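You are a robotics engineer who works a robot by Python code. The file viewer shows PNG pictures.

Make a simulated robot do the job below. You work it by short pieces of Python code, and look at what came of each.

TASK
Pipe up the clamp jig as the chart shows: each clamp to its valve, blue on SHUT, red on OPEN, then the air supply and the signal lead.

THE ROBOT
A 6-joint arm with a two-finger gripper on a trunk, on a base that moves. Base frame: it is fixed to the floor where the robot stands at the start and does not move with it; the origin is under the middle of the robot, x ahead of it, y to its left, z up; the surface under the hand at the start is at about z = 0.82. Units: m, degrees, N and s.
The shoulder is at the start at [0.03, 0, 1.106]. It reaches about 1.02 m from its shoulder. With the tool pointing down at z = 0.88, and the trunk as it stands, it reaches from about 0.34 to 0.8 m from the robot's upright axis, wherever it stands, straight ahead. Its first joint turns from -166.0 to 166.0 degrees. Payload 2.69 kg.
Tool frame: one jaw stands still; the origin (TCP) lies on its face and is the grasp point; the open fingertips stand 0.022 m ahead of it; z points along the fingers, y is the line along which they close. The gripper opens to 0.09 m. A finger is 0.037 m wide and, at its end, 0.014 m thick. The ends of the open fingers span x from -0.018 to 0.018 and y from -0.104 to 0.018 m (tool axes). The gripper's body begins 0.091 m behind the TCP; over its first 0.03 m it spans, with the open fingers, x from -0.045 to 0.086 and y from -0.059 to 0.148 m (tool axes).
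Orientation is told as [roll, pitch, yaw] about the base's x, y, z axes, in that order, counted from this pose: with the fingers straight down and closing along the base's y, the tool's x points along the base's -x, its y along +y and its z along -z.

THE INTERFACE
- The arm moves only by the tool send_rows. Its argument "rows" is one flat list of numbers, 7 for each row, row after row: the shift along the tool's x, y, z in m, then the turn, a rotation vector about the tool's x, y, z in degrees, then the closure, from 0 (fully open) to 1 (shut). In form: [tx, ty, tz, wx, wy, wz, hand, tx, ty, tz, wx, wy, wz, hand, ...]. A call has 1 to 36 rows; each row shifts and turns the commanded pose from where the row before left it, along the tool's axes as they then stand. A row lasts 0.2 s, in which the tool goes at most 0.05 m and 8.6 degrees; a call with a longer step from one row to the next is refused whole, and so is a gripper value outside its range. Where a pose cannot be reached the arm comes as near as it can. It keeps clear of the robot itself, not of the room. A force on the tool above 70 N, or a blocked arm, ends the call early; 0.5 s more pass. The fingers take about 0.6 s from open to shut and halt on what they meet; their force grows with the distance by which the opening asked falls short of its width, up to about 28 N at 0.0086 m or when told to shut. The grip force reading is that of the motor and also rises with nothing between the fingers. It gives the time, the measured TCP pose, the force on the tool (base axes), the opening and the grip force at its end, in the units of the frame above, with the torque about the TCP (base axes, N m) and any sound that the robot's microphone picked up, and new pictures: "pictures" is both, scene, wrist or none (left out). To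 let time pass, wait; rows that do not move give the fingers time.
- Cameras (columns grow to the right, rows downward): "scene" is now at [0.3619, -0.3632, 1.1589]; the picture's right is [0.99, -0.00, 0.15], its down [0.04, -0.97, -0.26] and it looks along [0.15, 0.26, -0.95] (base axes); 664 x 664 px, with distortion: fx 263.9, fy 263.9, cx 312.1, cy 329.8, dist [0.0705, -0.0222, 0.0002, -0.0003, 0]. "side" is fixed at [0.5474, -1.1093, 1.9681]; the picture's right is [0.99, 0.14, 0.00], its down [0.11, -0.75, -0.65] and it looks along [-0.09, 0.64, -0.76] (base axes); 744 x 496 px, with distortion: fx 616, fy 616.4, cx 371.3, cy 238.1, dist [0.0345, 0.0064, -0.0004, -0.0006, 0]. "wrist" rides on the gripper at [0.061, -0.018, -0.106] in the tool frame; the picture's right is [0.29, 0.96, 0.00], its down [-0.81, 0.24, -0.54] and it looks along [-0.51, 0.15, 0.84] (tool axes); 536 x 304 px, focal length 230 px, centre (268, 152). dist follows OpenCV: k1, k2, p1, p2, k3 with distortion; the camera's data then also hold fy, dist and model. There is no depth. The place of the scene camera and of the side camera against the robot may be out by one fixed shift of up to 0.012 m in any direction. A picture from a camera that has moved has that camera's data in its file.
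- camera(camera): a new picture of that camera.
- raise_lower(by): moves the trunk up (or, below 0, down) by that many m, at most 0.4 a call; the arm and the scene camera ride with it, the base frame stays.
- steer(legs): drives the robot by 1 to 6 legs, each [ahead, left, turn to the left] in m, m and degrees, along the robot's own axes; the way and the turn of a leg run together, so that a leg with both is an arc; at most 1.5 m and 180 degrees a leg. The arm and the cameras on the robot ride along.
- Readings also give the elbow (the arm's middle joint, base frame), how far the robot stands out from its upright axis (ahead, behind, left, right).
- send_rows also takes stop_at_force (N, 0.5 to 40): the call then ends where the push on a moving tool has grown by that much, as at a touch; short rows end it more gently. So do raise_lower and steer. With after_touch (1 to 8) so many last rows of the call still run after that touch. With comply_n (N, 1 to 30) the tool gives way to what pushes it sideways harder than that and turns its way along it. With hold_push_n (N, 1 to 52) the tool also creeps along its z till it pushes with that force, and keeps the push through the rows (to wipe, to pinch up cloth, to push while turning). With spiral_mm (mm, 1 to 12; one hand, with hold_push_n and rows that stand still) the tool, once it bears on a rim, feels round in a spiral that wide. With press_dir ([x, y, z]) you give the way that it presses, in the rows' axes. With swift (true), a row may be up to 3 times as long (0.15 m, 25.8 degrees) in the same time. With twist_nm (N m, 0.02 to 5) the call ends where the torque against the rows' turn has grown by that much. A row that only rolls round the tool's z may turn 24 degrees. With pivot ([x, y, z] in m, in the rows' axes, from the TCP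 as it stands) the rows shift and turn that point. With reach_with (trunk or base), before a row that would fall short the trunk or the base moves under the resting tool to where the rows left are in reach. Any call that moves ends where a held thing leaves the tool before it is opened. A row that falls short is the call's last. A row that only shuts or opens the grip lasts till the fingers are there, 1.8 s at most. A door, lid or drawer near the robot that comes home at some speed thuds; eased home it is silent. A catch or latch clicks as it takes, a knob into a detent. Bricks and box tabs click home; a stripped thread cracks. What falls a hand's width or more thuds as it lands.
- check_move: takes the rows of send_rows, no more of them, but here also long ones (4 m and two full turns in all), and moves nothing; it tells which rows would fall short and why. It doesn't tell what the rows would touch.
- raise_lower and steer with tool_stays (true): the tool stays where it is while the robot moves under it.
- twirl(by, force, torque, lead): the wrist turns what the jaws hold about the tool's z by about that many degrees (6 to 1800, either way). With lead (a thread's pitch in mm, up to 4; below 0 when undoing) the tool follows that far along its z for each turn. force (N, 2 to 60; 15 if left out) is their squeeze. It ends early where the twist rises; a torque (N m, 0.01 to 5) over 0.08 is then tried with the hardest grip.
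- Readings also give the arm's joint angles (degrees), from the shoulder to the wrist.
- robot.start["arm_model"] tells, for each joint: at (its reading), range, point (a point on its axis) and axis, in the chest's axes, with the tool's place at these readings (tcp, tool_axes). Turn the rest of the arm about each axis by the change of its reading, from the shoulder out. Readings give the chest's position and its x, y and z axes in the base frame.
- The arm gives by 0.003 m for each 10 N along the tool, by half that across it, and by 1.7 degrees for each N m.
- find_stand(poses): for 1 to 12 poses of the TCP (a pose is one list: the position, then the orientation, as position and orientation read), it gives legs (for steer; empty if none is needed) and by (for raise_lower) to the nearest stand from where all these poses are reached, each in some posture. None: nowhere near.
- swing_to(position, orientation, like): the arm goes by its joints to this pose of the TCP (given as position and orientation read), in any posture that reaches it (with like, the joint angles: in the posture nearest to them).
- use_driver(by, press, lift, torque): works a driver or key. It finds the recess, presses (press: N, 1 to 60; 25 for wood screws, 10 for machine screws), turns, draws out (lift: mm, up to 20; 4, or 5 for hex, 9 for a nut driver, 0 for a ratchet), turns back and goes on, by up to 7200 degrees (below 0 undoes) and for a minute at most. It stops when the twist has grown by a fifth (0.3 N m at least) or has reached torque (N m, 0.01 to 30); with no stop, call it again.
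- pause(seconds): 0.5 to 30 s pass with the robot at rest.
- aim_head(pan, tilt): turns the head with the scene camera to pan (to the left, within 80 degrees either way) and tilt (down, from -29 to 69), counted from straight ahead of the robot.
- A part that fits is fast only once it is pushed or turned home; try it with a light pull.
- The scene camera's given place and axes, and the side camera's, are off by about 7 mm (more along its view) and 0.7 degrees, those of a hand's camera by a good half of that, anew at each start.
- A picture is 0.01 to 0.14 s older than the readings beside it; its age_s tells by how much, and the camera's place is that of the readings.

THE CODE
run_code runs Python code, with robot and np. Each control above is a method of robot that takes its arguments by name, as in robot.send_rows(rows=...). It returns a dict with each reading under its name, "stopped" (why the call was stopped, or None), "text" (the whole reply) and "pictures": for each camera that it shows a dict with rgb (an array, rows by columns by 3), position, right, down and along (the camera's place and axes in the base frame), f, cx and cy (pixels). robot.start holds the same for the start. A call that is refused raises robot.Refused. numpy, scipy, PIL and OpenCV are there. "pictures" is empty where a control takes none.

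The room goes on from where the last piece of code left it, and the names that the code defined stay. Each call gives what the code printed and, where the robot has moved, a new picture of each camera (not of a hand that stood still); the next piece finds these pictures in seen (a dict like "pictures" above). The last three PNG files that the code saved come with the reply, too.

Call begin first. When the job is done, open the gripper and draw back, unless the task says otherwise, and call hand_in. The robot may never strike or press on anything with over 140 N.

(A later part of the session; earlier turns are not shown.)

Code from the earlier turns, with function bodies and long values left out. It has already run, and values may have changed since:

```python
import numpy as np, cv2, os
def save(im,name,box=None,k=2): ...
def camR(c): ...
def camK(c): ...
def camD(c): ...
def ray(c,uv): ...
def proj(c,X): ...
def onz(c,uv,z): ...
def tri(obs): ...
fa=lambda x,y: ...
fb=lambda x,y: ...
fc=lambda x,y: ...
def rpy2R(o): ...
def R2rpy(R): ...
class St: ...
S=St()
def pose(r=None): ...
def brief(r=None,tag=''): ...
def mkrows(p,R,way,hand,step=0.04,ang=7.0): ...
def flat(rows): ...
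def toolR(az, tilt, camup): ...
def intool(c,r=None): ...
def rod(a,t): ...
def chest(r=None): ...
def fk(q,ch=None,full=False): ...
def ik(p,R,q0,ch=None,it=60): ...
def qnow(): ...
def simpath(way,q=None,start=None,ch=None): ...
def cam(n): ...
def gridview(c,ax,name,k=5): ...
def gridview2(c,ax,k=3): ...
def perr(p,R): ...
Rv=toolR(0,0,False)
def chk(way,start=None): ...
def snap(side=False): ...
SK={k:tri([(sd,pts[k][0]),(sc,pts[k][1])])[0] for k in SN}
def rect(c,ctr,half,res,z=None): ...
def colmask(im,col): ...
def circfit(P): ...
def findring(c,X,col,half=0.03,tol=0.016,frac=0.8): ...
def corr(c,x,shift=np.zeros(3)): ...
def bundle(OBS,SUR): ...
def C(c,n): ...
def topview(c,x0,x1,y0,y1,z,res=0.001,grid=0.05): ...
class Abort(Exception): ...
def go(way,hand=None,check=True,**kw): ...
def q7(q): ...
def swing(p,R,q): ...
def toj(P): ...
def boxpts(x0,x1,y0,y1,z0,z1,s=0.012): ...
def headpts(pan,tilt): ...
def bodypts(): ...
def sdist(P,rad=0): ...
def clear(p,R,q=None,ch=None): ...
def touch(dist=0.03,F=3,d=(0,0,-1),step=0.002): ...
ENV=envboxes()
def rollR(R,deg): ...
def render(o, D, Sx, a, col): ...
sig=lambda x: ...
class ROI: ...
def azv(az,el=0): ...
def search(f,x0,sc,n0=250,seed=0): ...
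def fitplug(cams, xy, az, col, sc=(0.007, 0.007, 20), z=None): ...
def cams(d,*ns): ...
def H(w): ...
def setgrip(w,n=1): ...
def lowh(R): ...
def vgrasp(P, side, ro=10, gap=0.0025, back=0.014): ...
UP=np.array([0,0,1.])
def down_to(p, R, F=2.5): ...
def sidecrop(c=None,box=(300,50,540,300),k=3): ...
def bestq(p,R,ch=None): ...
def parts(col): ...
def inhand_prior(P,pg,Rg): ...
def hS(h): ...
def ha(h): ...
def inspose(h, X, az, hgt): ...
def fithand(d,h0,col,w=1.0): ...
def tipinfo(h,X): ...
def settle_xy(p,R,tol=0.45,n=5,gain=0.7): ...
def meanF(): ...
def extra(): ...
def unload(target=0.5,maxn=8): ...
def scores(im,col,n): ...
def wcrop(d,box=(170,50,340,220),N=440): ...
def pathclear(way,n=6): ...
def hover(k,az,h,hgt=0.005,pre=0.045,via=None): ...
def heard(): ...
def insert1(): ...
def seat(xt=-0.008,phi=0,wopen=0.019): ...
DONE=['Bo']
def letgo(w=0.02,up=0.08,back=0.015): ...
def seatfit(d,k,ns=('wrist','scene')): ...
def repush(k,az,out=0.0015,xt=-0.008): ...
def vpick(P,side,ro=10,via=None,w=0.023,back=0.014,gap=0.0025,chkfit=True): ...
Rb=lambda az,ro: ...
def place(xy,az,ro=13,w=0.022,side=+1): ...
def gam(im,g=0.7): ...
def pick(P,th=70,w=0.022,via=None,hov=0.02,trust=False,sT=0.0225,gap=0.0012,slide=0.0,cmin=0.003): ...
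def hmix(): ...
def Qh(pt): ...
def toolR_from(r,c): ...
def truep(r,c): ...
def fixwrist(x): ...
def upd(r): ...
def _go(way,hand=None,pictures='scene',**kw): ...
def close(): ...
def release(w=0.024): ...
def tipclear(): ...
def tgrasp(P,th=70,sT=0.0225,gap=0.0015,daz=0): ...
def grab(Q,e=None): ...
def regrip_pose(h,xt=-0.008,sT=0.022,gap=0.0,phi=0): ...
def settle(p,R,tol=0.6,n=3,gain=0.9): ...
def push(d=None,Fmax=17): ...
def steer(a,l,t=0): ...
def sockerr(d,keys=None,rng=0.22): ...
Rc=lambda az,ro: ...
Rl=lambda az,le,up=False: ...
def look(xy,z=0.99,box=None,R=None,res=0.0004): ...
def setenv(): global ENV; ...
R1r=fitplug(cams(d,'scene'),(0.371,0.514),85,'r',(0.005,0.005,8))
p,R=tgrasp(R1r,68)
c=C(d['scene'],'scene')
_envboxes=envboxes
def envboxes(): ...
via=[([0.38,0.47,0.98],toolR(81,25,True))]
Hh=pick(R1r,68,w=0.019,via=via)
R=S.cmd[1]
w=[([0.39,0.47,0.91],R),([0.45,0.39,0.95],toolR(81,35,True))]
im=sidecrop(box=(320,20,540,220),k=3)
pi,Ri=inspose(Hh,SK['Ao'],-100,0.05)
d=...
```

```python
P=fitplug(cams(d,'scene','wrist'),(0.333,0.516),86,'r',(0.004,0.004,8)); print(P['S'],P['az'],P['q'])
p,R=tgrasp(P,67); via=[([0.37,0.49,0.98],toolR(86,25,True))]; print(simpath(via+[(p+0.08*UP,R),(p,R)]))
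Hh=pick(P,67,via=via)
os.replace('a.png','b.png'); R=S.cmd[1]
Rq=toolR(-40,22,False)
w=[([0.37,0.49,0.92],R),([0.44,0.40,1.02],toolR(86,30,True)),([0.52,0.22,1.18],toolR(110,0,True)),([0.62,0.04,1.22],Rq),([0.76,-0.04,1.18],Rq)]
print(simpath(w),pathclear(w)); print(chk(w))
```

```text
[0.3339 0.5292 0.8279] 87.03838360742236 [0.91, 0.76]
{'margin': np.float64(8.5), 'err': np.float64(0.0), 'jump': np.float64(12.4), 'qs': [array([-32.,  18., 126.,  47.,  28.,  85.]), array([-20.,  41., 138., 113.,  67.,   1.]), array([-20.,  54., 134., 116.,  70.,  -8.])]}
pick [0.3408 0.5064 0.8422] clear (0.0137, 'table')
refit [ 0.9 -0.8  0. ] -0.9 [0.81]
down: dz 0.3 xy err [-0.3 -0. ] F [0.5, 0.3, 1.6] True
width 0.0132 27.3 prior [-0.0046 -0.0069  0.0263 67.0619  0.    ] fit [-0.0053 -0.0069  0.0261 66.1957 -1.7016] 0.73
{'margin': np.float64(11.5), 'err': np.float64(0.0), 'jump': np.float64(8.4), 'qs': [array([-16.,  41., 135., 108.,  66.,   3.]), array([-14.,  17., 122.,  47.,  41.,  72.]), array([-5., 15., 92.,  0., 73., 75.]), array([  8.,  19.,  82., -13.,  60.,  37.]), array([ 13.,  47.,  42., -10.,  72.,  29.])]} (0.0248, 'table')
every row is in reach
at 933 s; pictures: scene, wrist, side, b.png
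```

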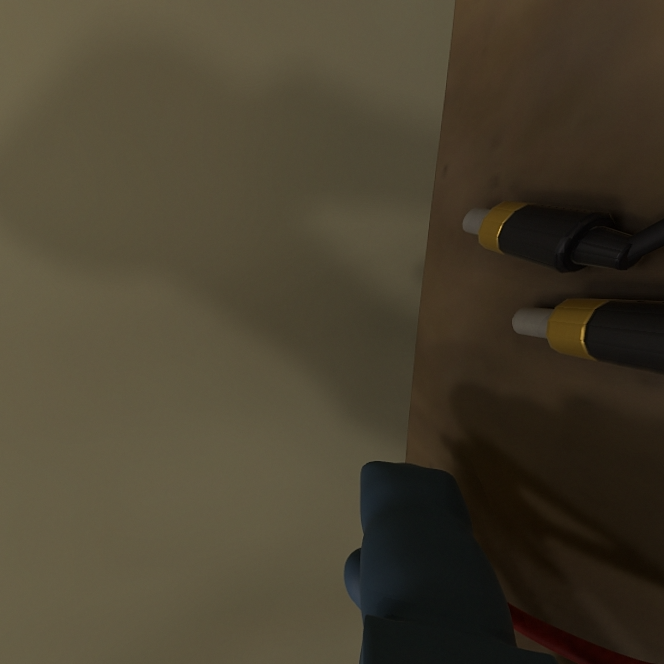

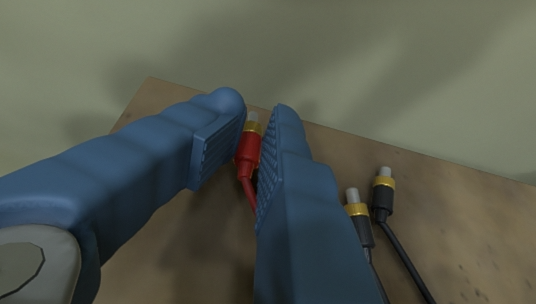

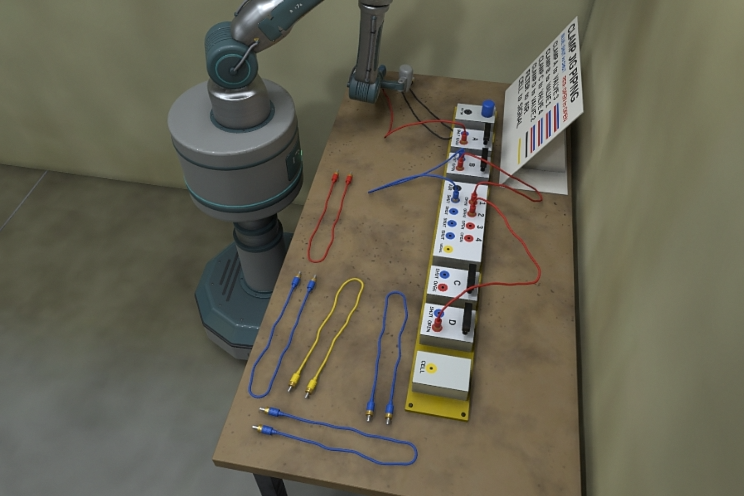

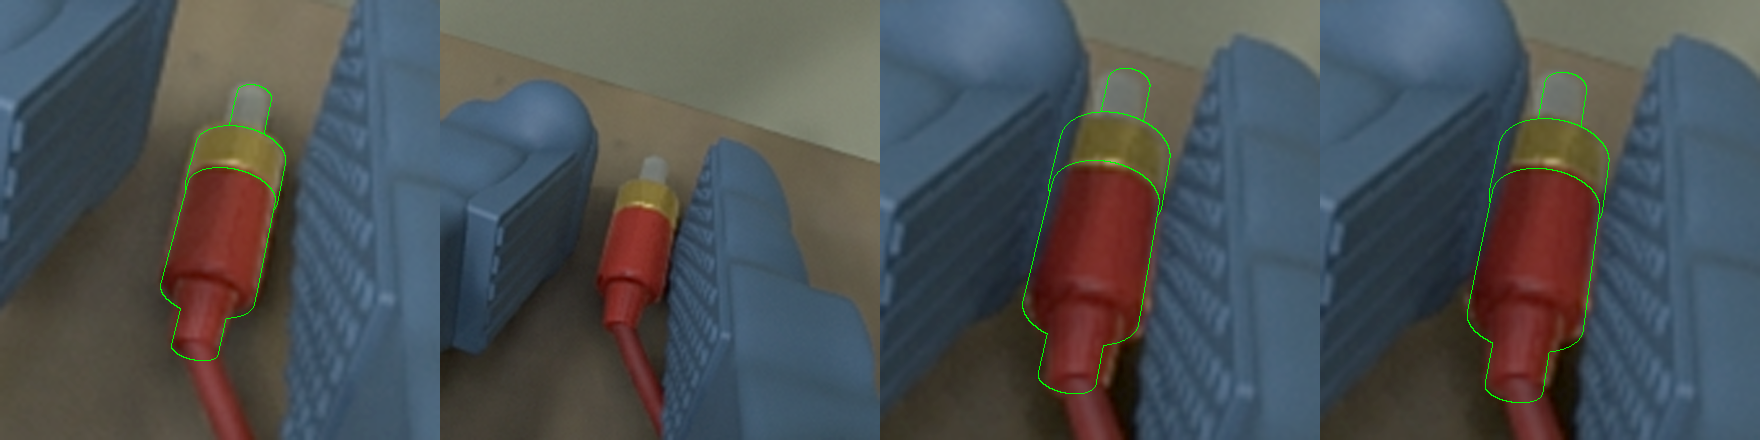

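```python
w=[([0.37,0.49,0.92],R),([0.44,0.40,1.05],toolR(86,30,True)),([0.55,0.22,1.30],toolR(110,0,True)),([0.66,0.07,1.30],Rq),([0.76,-0.03,1.2],Rq)]
print(simpath(w),pathclear(w),[round(np.linalg.norm(np.array(x[0])-SK['Ao']-0.036*UP),3) for x in w])
ims=[];BX=(360,0,620,260)
for i,x in enumerate(w):
    go([x],step=0.015,ang=5,tail=3)
    if i>1: ims.append(sidecrop(box=BX,k=2.4)); print(meanF())
brief(); save(np.hstack(ims),'a.png',None,1)
```

```text
{'margin': np.float64(11.5), 'err': np.float64(0.0), 'jump': np.float64(8.8), 'qs': [array([-16.,  41., 135., 108.,  66.,   3.]), array([-14.,  14., 120.,  43.,  44.,  77.]), array([-5., 19., 68.,  0., 93., 75.]), array([  5.,  26.,  60., -13.,  76.,  37.]), array([ 12.,  47.,  38., -10.,  75.,  29.])]} (0.0248, 'table') [np.float64(0.382), np.float64(0.303), np.float64(0.398), np.float64(0.414), np.float64(0.397)]
[ 0.17 -0.4  -0.13]
[ 0.6  -0.02 -0.41]
[-0.02 -0.06 -0.14]
 t 950.4 p [0.76079, -0.02885, 1.2015] o [0.105, -22.045, -39.915] F [-1.1, -0.5, -0.7] w 0.0132 g 27.8 q [11.9, 46.1, 0.0, 39.7, -10.5, 74.6, 29.4] 
   >> mean force: [-0.02, -0.06, -0.14] | joints allow a turn about the tool's z of: [140.0, -200.0]
at 950 s; pictures: scene, wrist, side, a.png
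```

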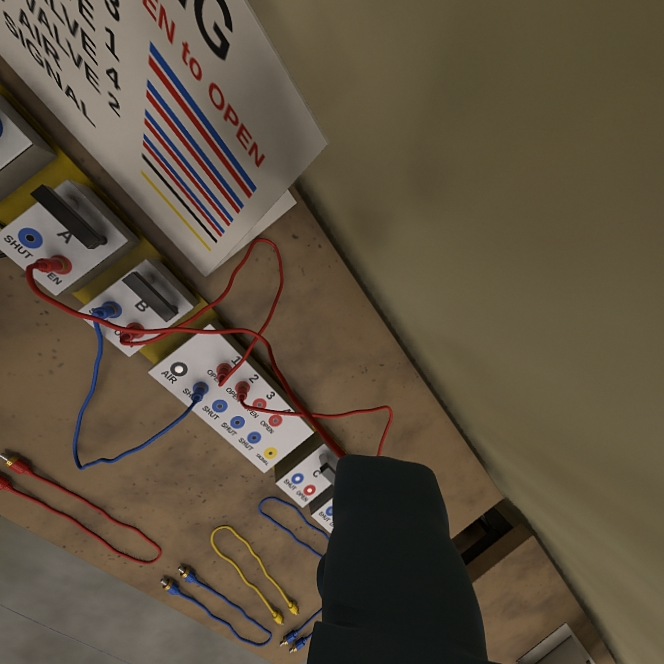

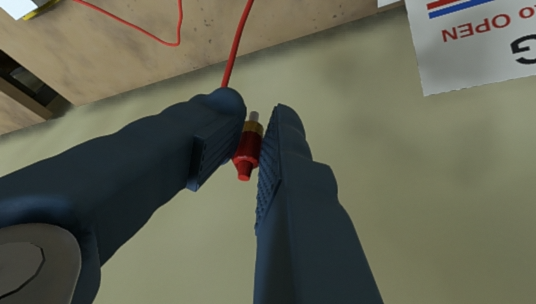

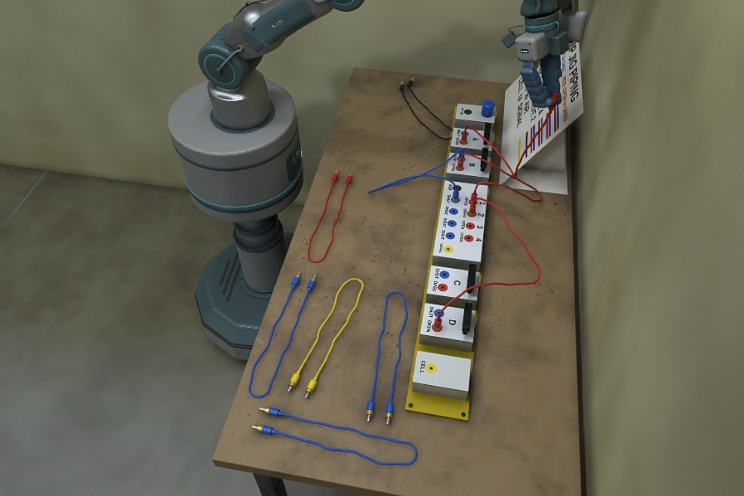

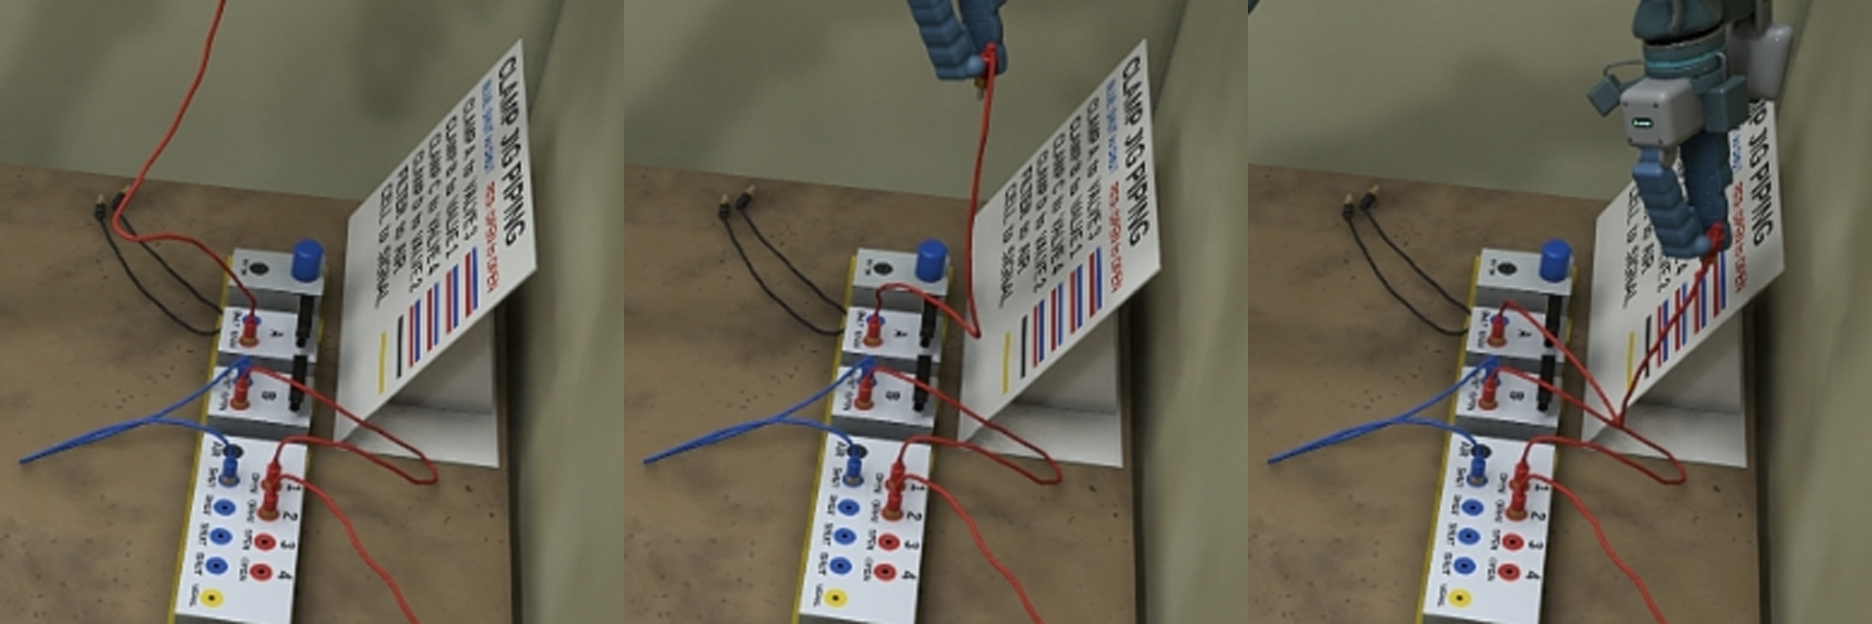

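```python
pi,Ri=inspose(Hh,SK['o3'],5,0.05); via=[([0.80,-0.04,1.07],Rq),([0.74,-0.08,1.02],toolR(-10,23,False)),(pi+0.03*UP,Ri)]
print(simpath(via+[(pi,Ri),(pi-0.05*UP,Ri)]))
hover('o3',5,Hh,via=via)
```

```text
{'margin': np.float64(37.4), 'err': np.float64(0.0), 'jump': np.float64(6.6), 'qs': [array([ 12.,  56.,  41., -11.,  64.,  31.]), array([ 20.,  46.,  68.,   6.,  43., -14.]), array([ 30.,  37.,  91.,  25.,  35., -53.]), array([ 30.,  39.,  92.,  28.,  32., -55.]), array([ 29.,  44.,  93.,  32.,  28., -60.])]}
clear (0.0158, 'plugo2') (0.0385, 'plugs1')
{'wrist': [('s2', array([0.2, 0.4])), ('o3', array([0.2, 0.4])), ('o4', array([0.2, 0.4]))], 'scene': [('AIR', array([ 0., -0.])), ('s2', array([0. , 0.1])), ('s3', array([0., 0.])), ('s4', array([0., 0.])), ('SIG', array([ 0.1, -0. ])), ('o3', array([-0.,  0.]))]}
tip [-0.3  0.1  5.1] [ 0.06 -0.08 -0.02] [29.3, 42.6, 0.0, 94.0, 31.8, 28.0, -60.1]
at 960 s; pictures: scene, wrist, side, a.png
```

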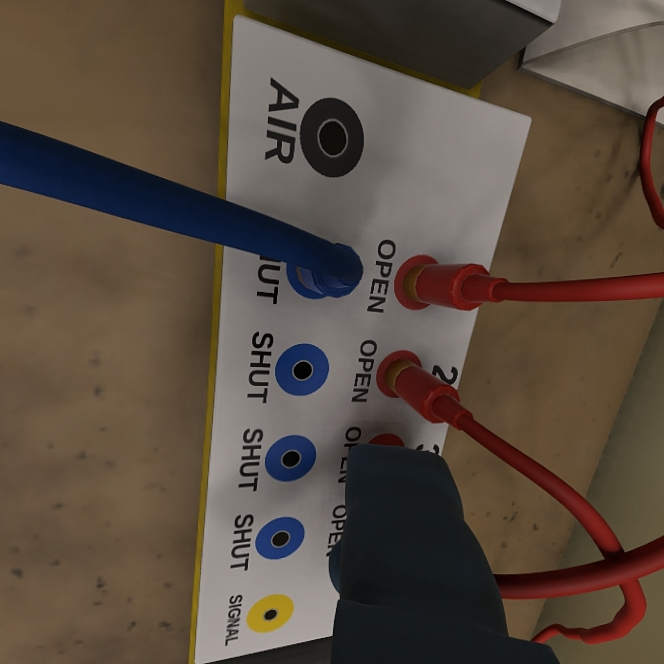

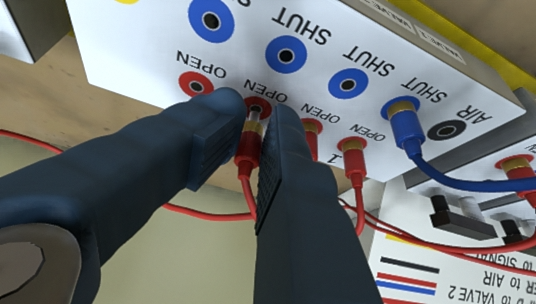

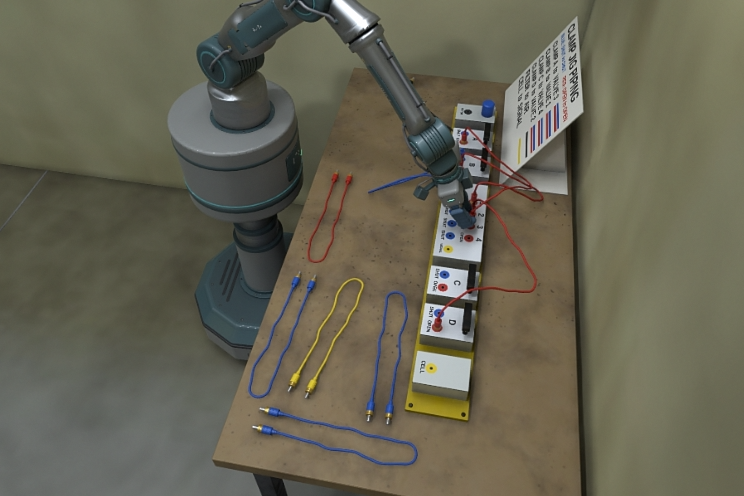

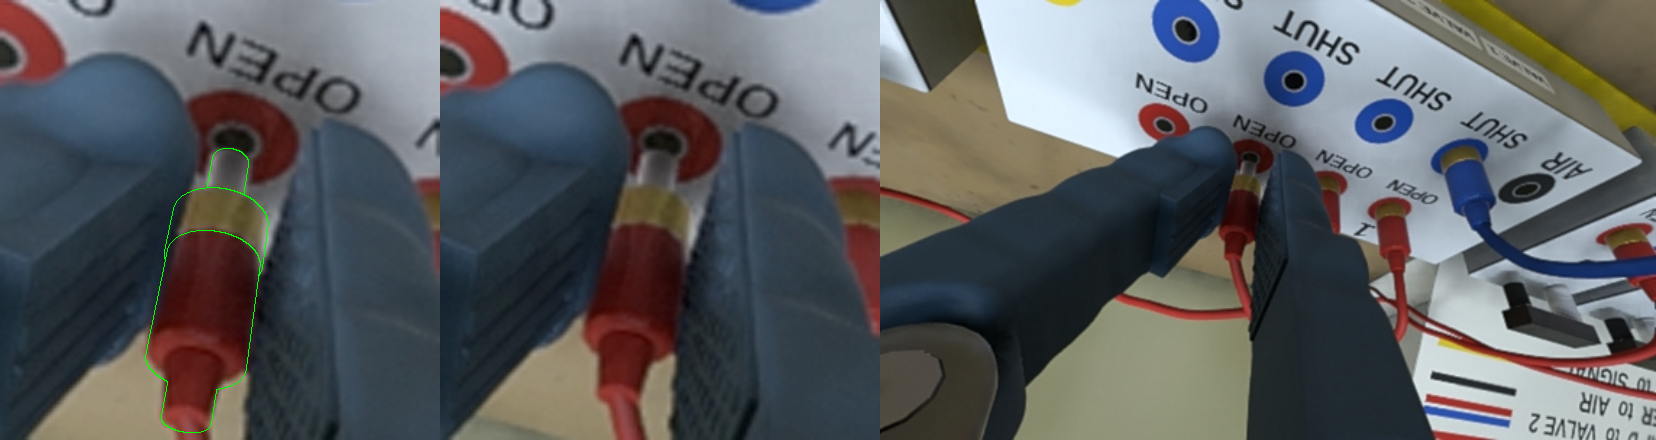

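```python
if insert1():
    if seat(xt=-0.010):
        letgo(); setenv()
```

```text
in [-0.2  0.4 -7.8] [-0.8  -0.62 10.63] tipclear 1.2 4.4/0.3 2.0/-0.2 0.7/-0.1 -0.8/0.9 -1.9/1.4 -2.4/2.6 -3.3/4.0 -5.6/3.1 -6.0/4.8 -6.4/6.7 -7.0/7.8 -7.8/10.6
regrip [ 0.4  0.7 -7.4] [0.06 0.69 1.16] 0.013 27.6
['heard: snap'] [  0.4   0.5 -11.6]
push [  0.8   0.3 -12. ] [-2.37  1.66 20.55] tipclear 5.6 -7.4/3.8 -7.4/8.1 -7.8/11.7 -11.6/9.1 -11.9/12.0 -11.9/16.8 -12.0/20.6
eased [-0.54 -0.18  4.3 ] [  0.7   0.4 -12. ] []
['Bo', 'o1', 's1', 'Bs', 'o2', 'Do', 'Ao', 'o3'] [-0.3, 0.8, -0.4] []
at 991 s; pictures: scene, wrist, side, a.png
```

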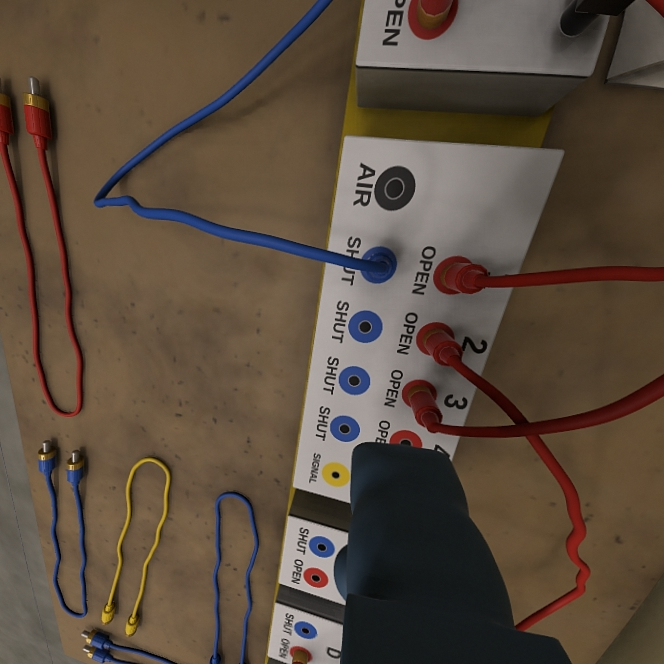

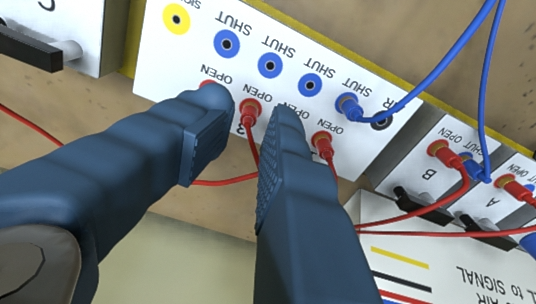

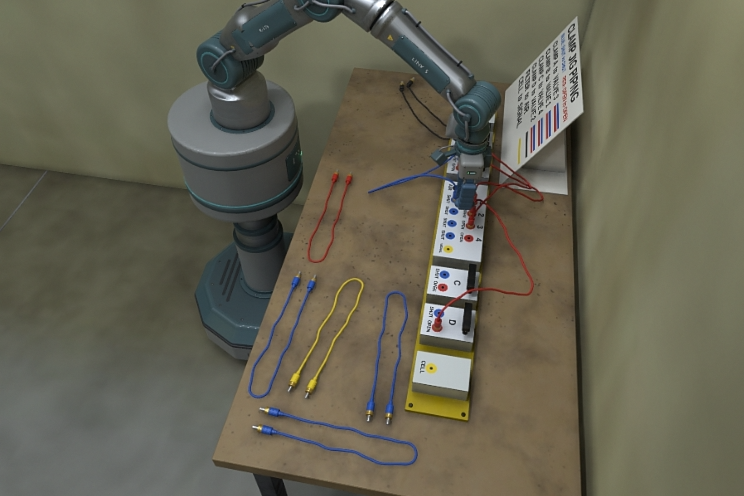

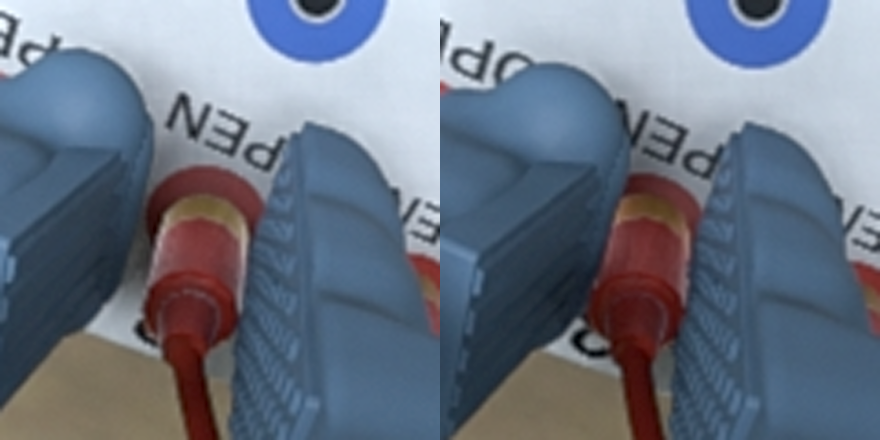

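```python
d=look((0.33,0.07),0.98,(0.24,0.46,-0.04,0.14))
P=fitplug(cams(d,'scene'),(0.317,0.057),87,'r',(0.005,0.005,8)); print(P['S'],P['az'],P['q'])
upd(robot.aim_head(pan=70,tilt=20))
p,R=tgrasp(P,68); via=[([0.35,0.02,0.98],toolR(87,25,True))]; print(simpath(via+[(p+0.08*UP,R),(p,R)]))
Hh=pick(P,68,w=0.019,via=via)
os.replace('a.png','b.png'); R=S.cmd[1]
w=[([0.335,0.02,0.91],R),([0.40,-0.07,0.96],toolR(87,35,True))]; print(simpath(w),pathclear(w))
go(w,step=0.012,ang=5); upd(robot.aim_head(pan=10,tilt=15))
pi,Ri=inspose(Hh,SK['o4'],0,0.05); via=[([0.52,-0.17,0.99],toolR(-50,5,False))]; print(simpath(via+[(pi,Ri)]))
hover('o4',0,Hh,via=via)
```

```text
[0.3178 0.0731 0.8279] 86.25717200244894 [0.81]
{'margin': np.float64(19.6), 'err': np.float64(0.0), 'jump': np.float64(3.5), 'qs': [array([ 37.,  19., 126.,  26.,  53.,  37.]), array([ 49.,  46., 119.,  42.,  79.,  11.]), array([ 49.,  57., 115.,  43.,  74.,   6.])]}
pick [0.3244 0.0498 0.8419] clear (0.0117, 'table')
refit [ 0.6 -0.5  0. ] 0.3 [0.79]
down: dz 0.4 xy err [0.1 0.9] F [0.6, 0.2, 1.7] True
width 0.0132 28.1 prior [-0.0047 -0.0069  0.0271 68.2352  0.    ] fit [-0.005  -0.0067  0.0269 68.3997 -1.5449] 0.73
{'margin': np.float64(31.5), 'err': np.float64(0.0), 'jump': np.float64(2.3), 'qs': [array([ 50.,  49., 113.,  40.,  81.,  12.]), array([ 45.,  35., 105.,  28.,  68.,  31.])]} (0.0235, 'table')
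{'margin': np.float64(43.8), 'err': np.float64(0.0), 'jump': np.float64(5.5), 'qs': [array([33., 35., 91., -2., 49., 18.]), array([ 32.,  41.,  88.,  22.,  35., -47.])]}
clear (0.0161, 'plugo3') (0.0364, 'plugs1')
{'wrist': [('s2', array([0.1, 0.1])), ('s3', array([0.1, 0.2])), ('o4', array([0.2, 0.1]))], 'scene': [('AIR', array([-0. , -0.2])), ('s2', array([-0. , -0.1])), ('s3', array([-0., -0.])), ('s4', array([-0., -0.])), ('SIG', array([ 0.1, -0.1])), ('o4', array([ 0. , -0.1]))]}
tip [0.4 0.5 4.4] [-0.1  -0.19  0.34] [31.6, 44.4, 0.0, 89.8, 25.8, 29.9, -51.5]
at 1027 s; pictures: scene, wrist, side, c.png, b.png, a.png
```

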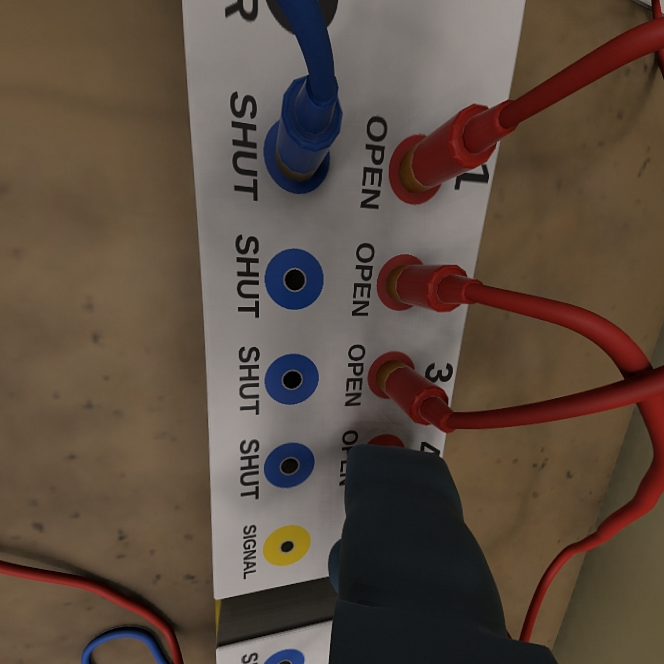

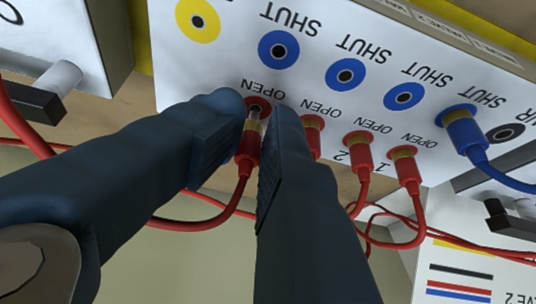

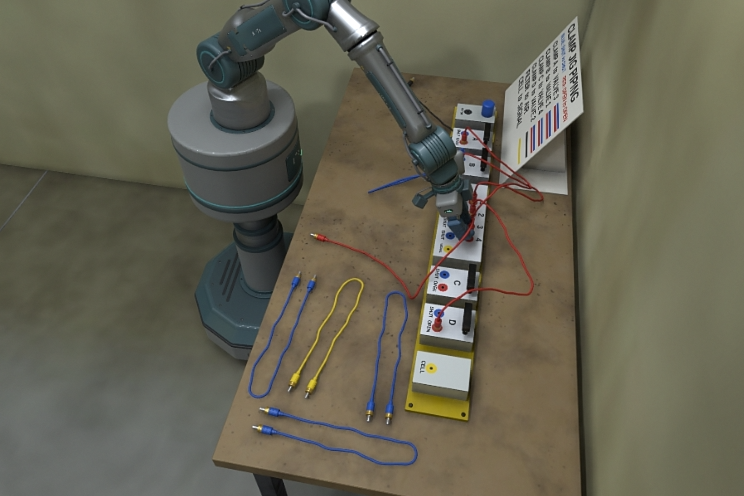

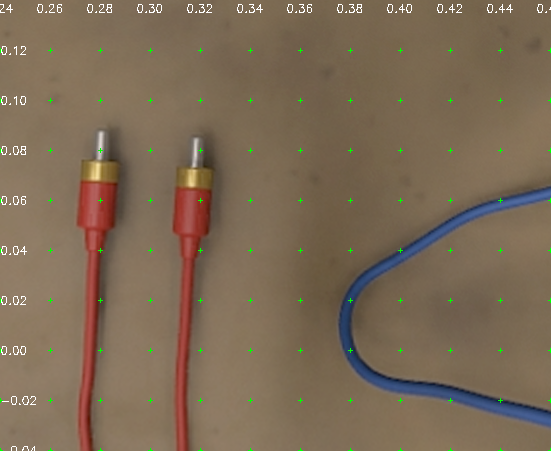

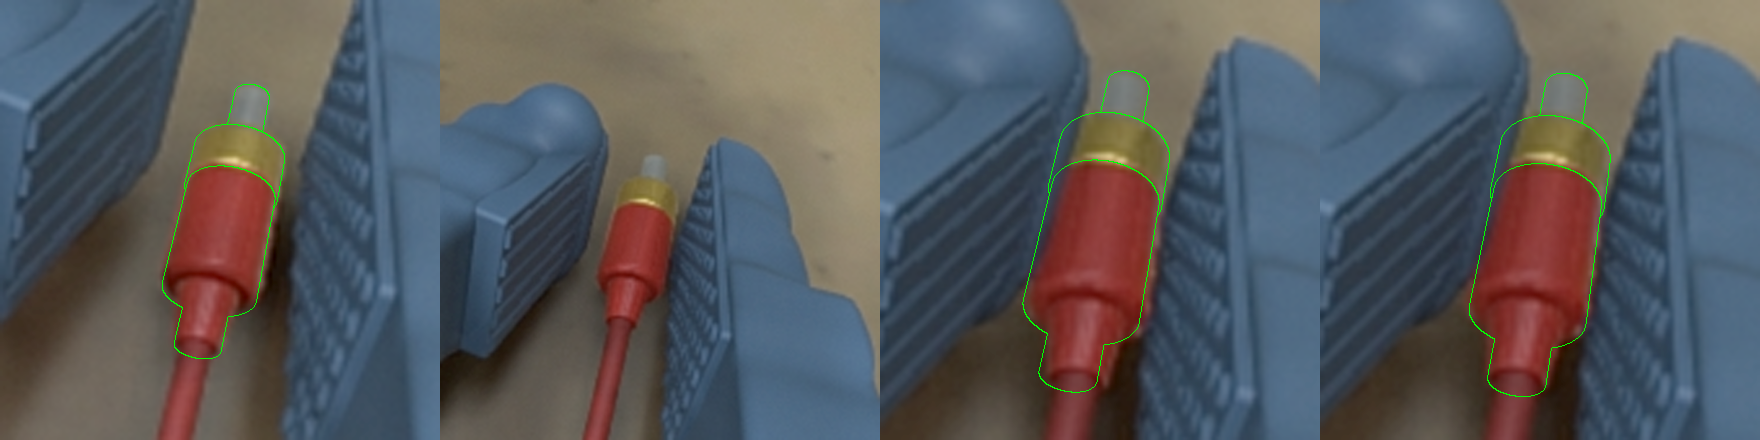

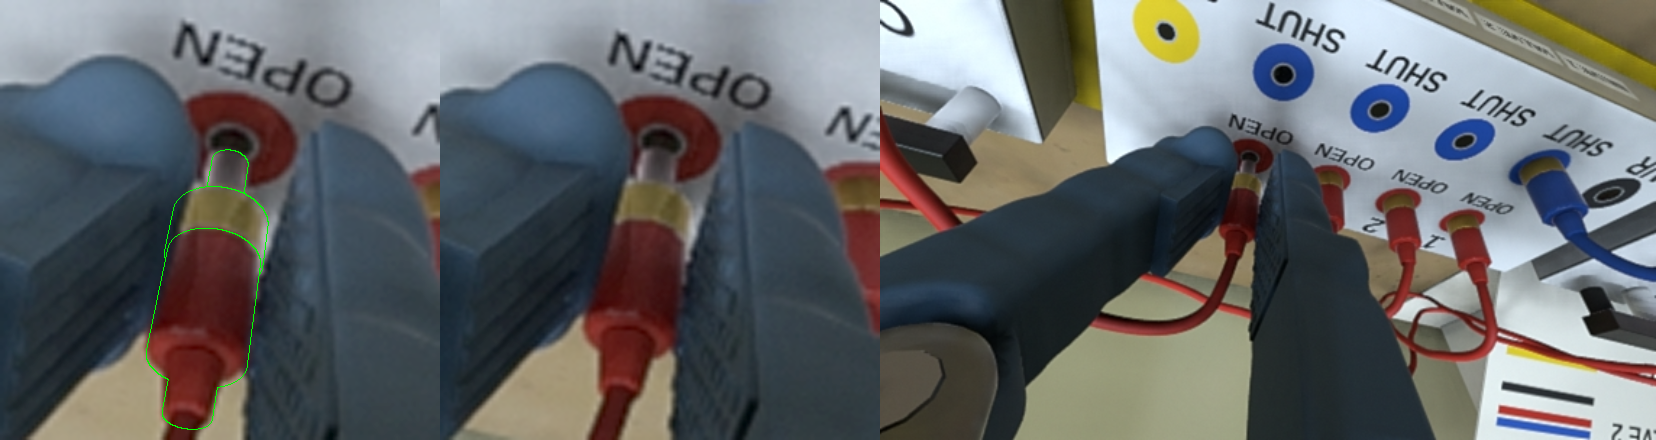

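```python
r=insert1()
print(r)
if r:
    r2=seat(xt=-0.009)
    print(r2)
    if r2:
        letgo(); setenv()
print(DONE); brief()
```

```text
in [ 0.   0.6 -9.7] [ 0.04 -0.45 12.55] tipclear 0.6 2.9/0.2 1.5/-0.3 -0.1/-0.1 -0.8/0.3 -1.8/1.1 -2.2/1.9 -3.6/3.3 -5.9/2.7 -5.9/3.0 -6.5/5.8 -7.2/7.5 -7.8/9.4 -8.4/11.0 -9.7/12.6
True
regrip [-0.2  0.7 -9.6] [-0.1   0.63  0.12] 0.0136 27.9
['heard: snap'] [ -0.    0.3 -11.2]
push [  0.2   0.2 -12.4] [-2.56  2.17 18.49] tipclear 5.1 -9.6/0.7 -9.6/4.8 -9.8/8.9 -11.2/9.2 -12.3/10.5 -12.3/14.8 -12.4/18.5
eased [ 0.42 -0.08  4.77] [  0.2   0.2 -12.4] []
True
['Bo', 'o1', 's1', 'Bs', 'o2', 'Do', 'Ao', 'o3', 'o4'] [-0.1, 0.0, 0.5] []
['Bo', 'o1', 's1', 'Bs', 'o2', 'Do', 'Ao', 'o3', 'o4']
 t 1060.9 p [0.61235, -0.14116, 0.9767] o [0.057, 0.078, -0.003] F [-0.1, 0.0, 0.5] w 0.0201 g 0.0 q [27.5, 46.7, 0.0, 70.8, 0.1, 62.4, -27.2] 
   >> joints allow a turn about the tool's z of: [200.0, -140.0]
at 1061 s; pictures: scene, wrist, side, a.png
```

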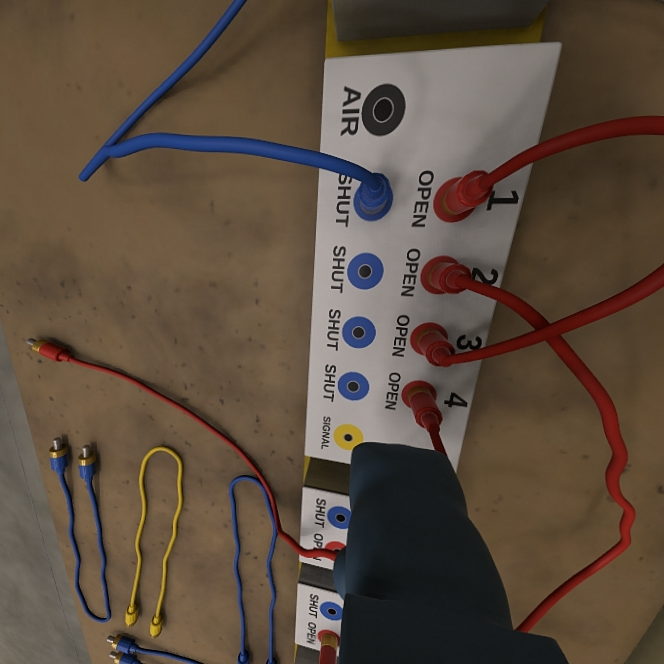

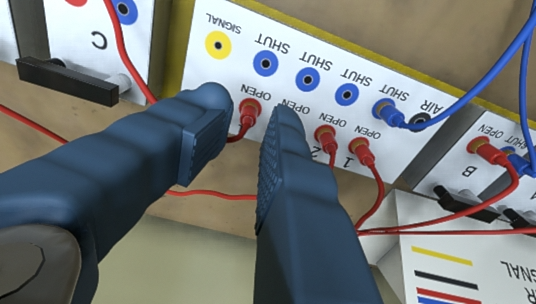

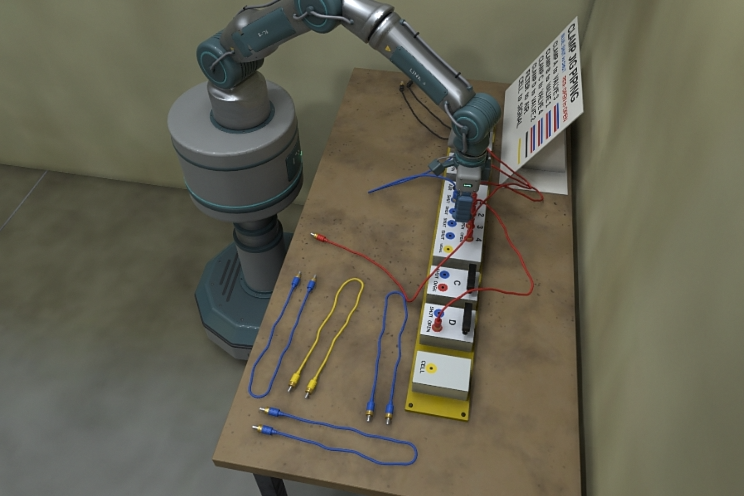

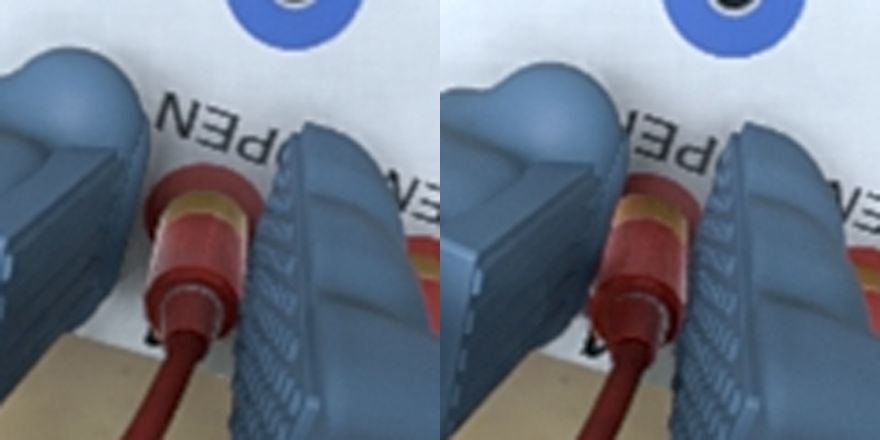

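```python
import inspect
print(simpath([([0.6,-0.15,1.06],Rv),([0.36,-0.2,1.06],Rv),([0.34,-0.22,1.0],Rv)]))
go([(np.r_[S.cmd[0][:2],1.06],S.cmd[1])])
d=look((0.32,-0.13),z=1.0,box=(0.16,0.56,-0.36,0.04))
brief()
```

```text
{'margin': np.float64(39.7), 'err': np.float64(0.0), 'jump': np.float64(4.2), 'qs': [array([ 29.,  42.,  66.,   0.,  71., -29.]), array([ 47.,  20., 104.,   0.,  56., -47.]), array([ 50.,  25., 107.,   0.,  48., -50.])]}
 t 1066.3 p [0.34921, -0.21837, 0.99909] o [0.058, 0.1, -0.015] F [-0.6, 1.3, 0.3] w 0.0201 g 0.0 q [49.1, 24.7, 0.0, 107.0, 0.0, 48.3, -48.8] 
   >> mean force: [-0.61, 0.21, 0.2] | joints allow a turn about the tool's z of: [220.0, -120.0]
at 1066 s; pictures: scene, wrist, side, c.png
```

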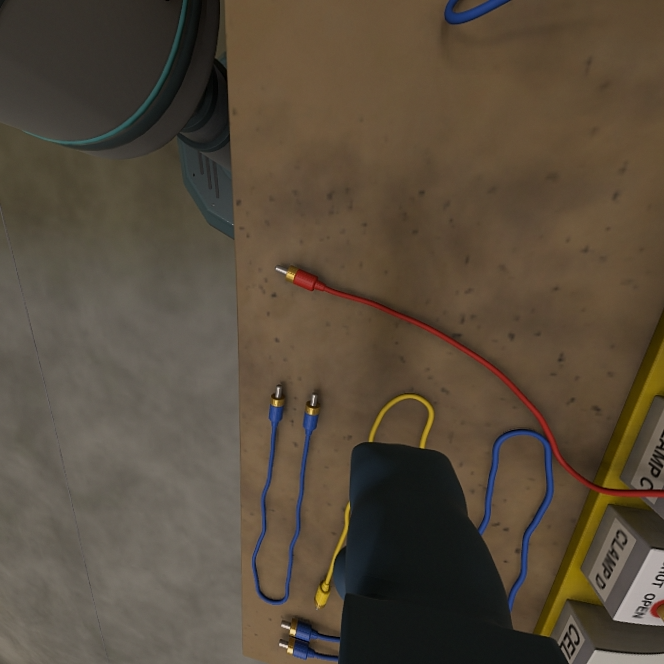

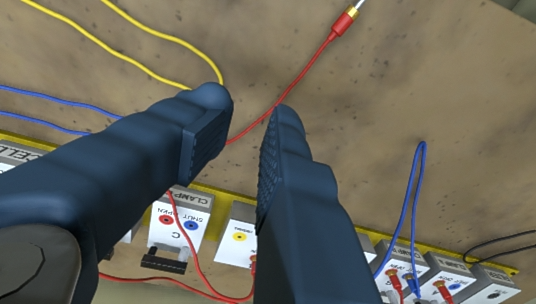

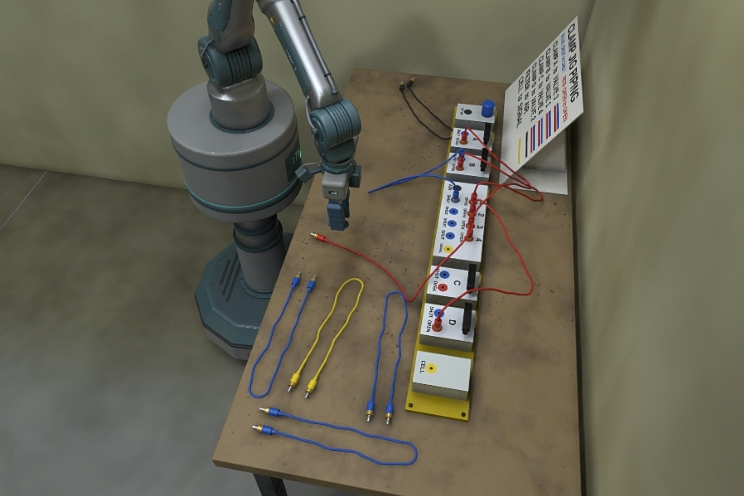

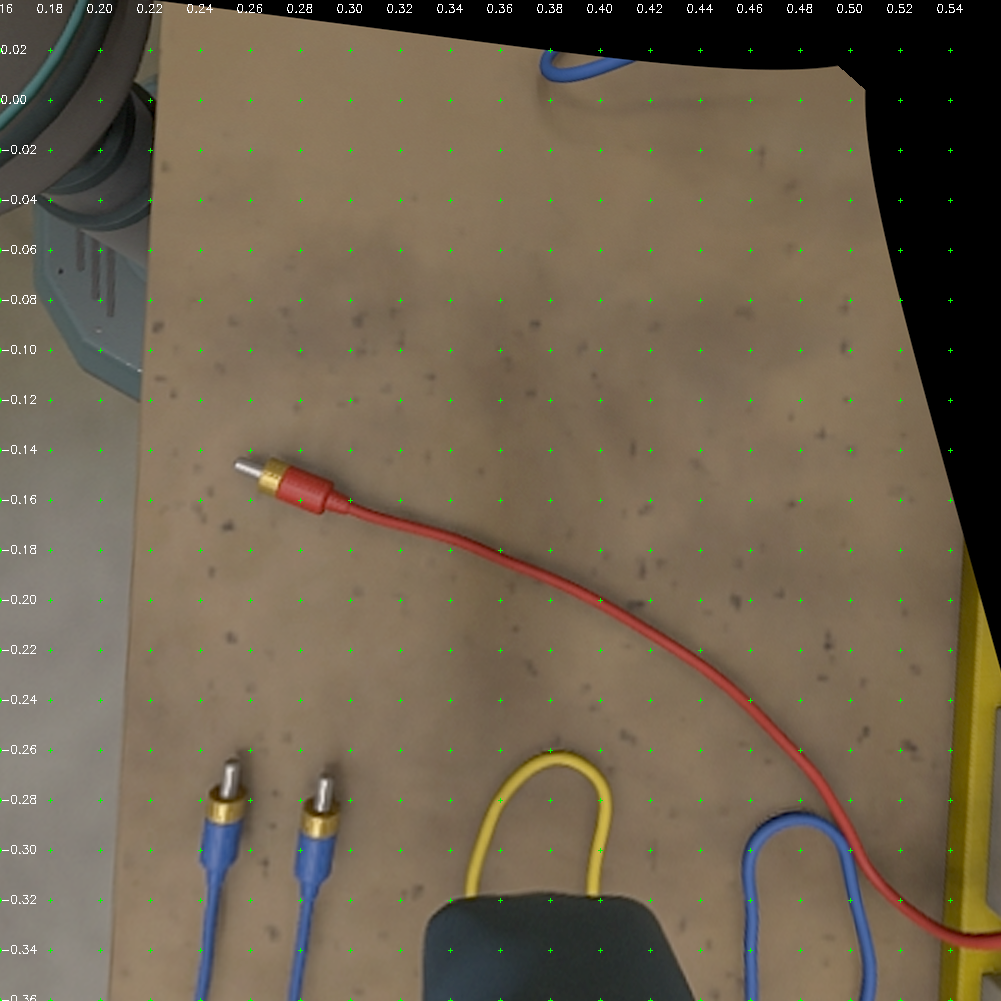

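```python
P=fitplug(cams(d,'scene','wrist'),(0.279,-0.155),160,'r',(0.004,0.004,8)); print(P['S'],P['az'],P['q']); save(P['img'],'a.png')
for th in (60,63,65,68):
    p,R=tgrasp(P,th); q=bestq(p,R); print(th,p,q.round(0),clear(p,R,q))
    way=[([0.32,-0.17,1.0],toolR(90,0,True)@np.eye(3)),([0.30,-0.16,0.99],toolR(P['az'],25,True)),(p+0.08*UP,R),(p,R)]
    way=[([0.30,-0.16,0.99],toolR(P['az'],25,True)),(p+0.08*UP,R),(p,R)]
    print(simpath(way),pathclear(way))
print(Rv, toolR(0,0,False), toolR(180,0,True))
print(ENV)
```

```text
[ 0.2662 -0.1498  0.8279] 158.60293580217368 [0.75, 0.55]
60 [ 0.2876 -0.1492  0.8438] [ 40.  63.  85. -16.  91. -10.] (0.0275, 'table')
{'margin': np.float64(18.6), 'err': np.float64(0.0), 'jump': np.float64(4.6), 'qs': [array([ 44.,  30., 105., -10.,  69., -17.]), array([ 40.,  54.,  88., -16.,  96., -11.]), array([ 40.,  63.,  85., -16.,  91., -10.])]} (-0.0067, 'table')
63 [ 0.2888 -0.1496  0.8431] [ 40.  65.  83. -16.  94. -10.] (0.0216, 'table')
{'margin': np.float64(15.6), 'err': np.float64(0.0), 'jump': np.float64(4.6), 'qs': [array([ 44.,  30., 105., -10.,  69., -17.]), array([ 40.,  56.,  86., -16.,  99., -11.]), array([ 40.,  65.,  83., -16.,  94., -10.])]} (-0.006, 'table')
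65 [ 0.2895 -0.1499  0.8427] [ 40.  66.  81. -17.  97. -10.] (0.0177, 'table')
{'margin': np.float64(13.6), 'err': np.float64(0.0), 'jump': np.float64(4.6), 'qs': [array([ 44.,  30., 105., -10.,  69., -17.]), array([ 40.,  57.,  85., -17., 101., -11.]), array([ 40.,  66.,  81., -17.,  97., -10.])]} (-0.0055, 'table')
68 [ 0.2905 -0.1503  0.8419] [ 40.  68.  79. -17. 100. -10.] (0.0117, 'table')
{'margin': np.float64(10.7), 'err': np.float64(0.0), 'jump': np.float64(4.6), 'qs': [array([ 44.,  30., 105., -10.,  69., -17.]), array([ 40.,  59.,  83., -17., 104., -11.]), array([ 40.,  68.,  79., -17., 100., -10.])]} (-0.0048, 'table')
[[-1. -0.  0.]
 [-0.  1.  0.]
 [-0.  0. -1.]] [[-1. -0.  0.]
 [-0.  1.  0.]
 [-0.  0. -1.]] [[-1.  0. -0.]
 [ 0.  1.  0.]
 [ 0.  0. -1.]]
[('jig', [-0.04, np.float64(-0.4744057337950268), 0.8], [0.085, np.float64(0.4352113498302519), 0.8714]), ('barA', [0.052, np.float64(0.24229279841503568), 0.8], [0.082, np.float64(0.31830393159738535), 0.915]), ('barB', [0.052, np.float64(0.13744189387022993), 0.8], [0.082, np.float64(0.2133915353113282), 0.915]), ('barC', [0.052, np.float64(-0.2526139144879644), 0.8], [0.082, np.float64(-0.1765919332507633), 0.915]), ('barD', [0.052, np.float64(-0.35752282846627714), 0.8], [0.082, np.float64(-0.281540443098778), 0.915]), ('knob', [0.04, np.float64(0.3752113498302519), 0.8], [0.08, np.float64(0.41521134983025193), 0.925]), ('chart', [0.105, 0.14, 0.8], [0.4, 0.58, 0.855]), ('chart', [0.13, 0.14, 0.8], [0.4, 0.58, 0.8899999999999999]), ('chart', [0.155, 0.14, 0.8], [0.4, 0.58, 0.9249999999999999]), ('chart', [0.18, 0.14, 0.8], [0.4, 0.58, 0.96]), ('chart', [0.20500000000000002, 0.14, 0.8], [0.4, 0.58, 0.995]), ('chart', [0.22999999999999998, 0.14, 0.8], [0.4, 0.58, 1.03]), ('chart', [0.255, 0.14, 0.8], [0.4, 0.58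, 1.065]), ('chart', [0.28, 0.14, 0.8], [0.4, 0.58, 1.1]), ('wall', [0.305, -2, 0], [1, 2, 3]), ('table', [-0.38, -0.69, 0], [0.31, 0.62, 0.8205]), ('sidewall', [-2, 0.7, 0], [2, 2, 3]), ('plugBo', [np.float64(-0.008125179617038368), np.float64(0.1494418938702299), 0.8], [np.float64(0.007874820382961632), np.float64(0.16544189387022992), 0.912]), ('plugo1', [np.float64(0.03597439207219753), np.float64(0.032509033498038076), 0.8], [np.float64(0.05197439207219753), np.float64(0.048509033498038076), 0.912]), ('plugs1', [np.float64(-0.00801630206663536), np.float64(0.032547502597557364), 0.8], [np.float64(0.00798369793336464), np.float64(0.048547502597557364), 0.912]), ('plugBs', [np.float64(-0.008156680698096856), np.float64(0.1853915353113282), 0.8], [np.float64(0.007843319301903144), np.float64(0.20139153531132822), 0.912]), ('plugo2', [np.float64(0.03595388958952067), np.float64(-0.007528250498480601), 0.8], [np.float64(0.05195388958952067), np.float64(0.0084717495015194), 0.912]), ('plugDo', [np.float64(-0.008289665500392347), np.float64(-0.34552282846627713), 0.8], [np.float64(0.007710334499607654), np.float64(-0.3295228284662771), 0.912]), ('plugAo', [np.float64(-0.008162103245904053), np.float64(0.25429279841503566), 0.8], [np.float64(0.007837896754095948), np.float64(0.2702927984150357), 0.912]), ('plugo3', [np.float64(0.03592340856488867), np.float64(-0.0475914895775661), 0.8], [np.float64(0.05192340856488867), np.float64(-0.0315914895775661), 0.912]), ('plugo4', [np.float64(0.03582499403388536), np.float64(-0.08752527694191375), 0.8], [np.float64(0.05182499403388536), np.float64(-0.07152527694191374), 0.912])]
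at 1066 s; pictures: a.png
```

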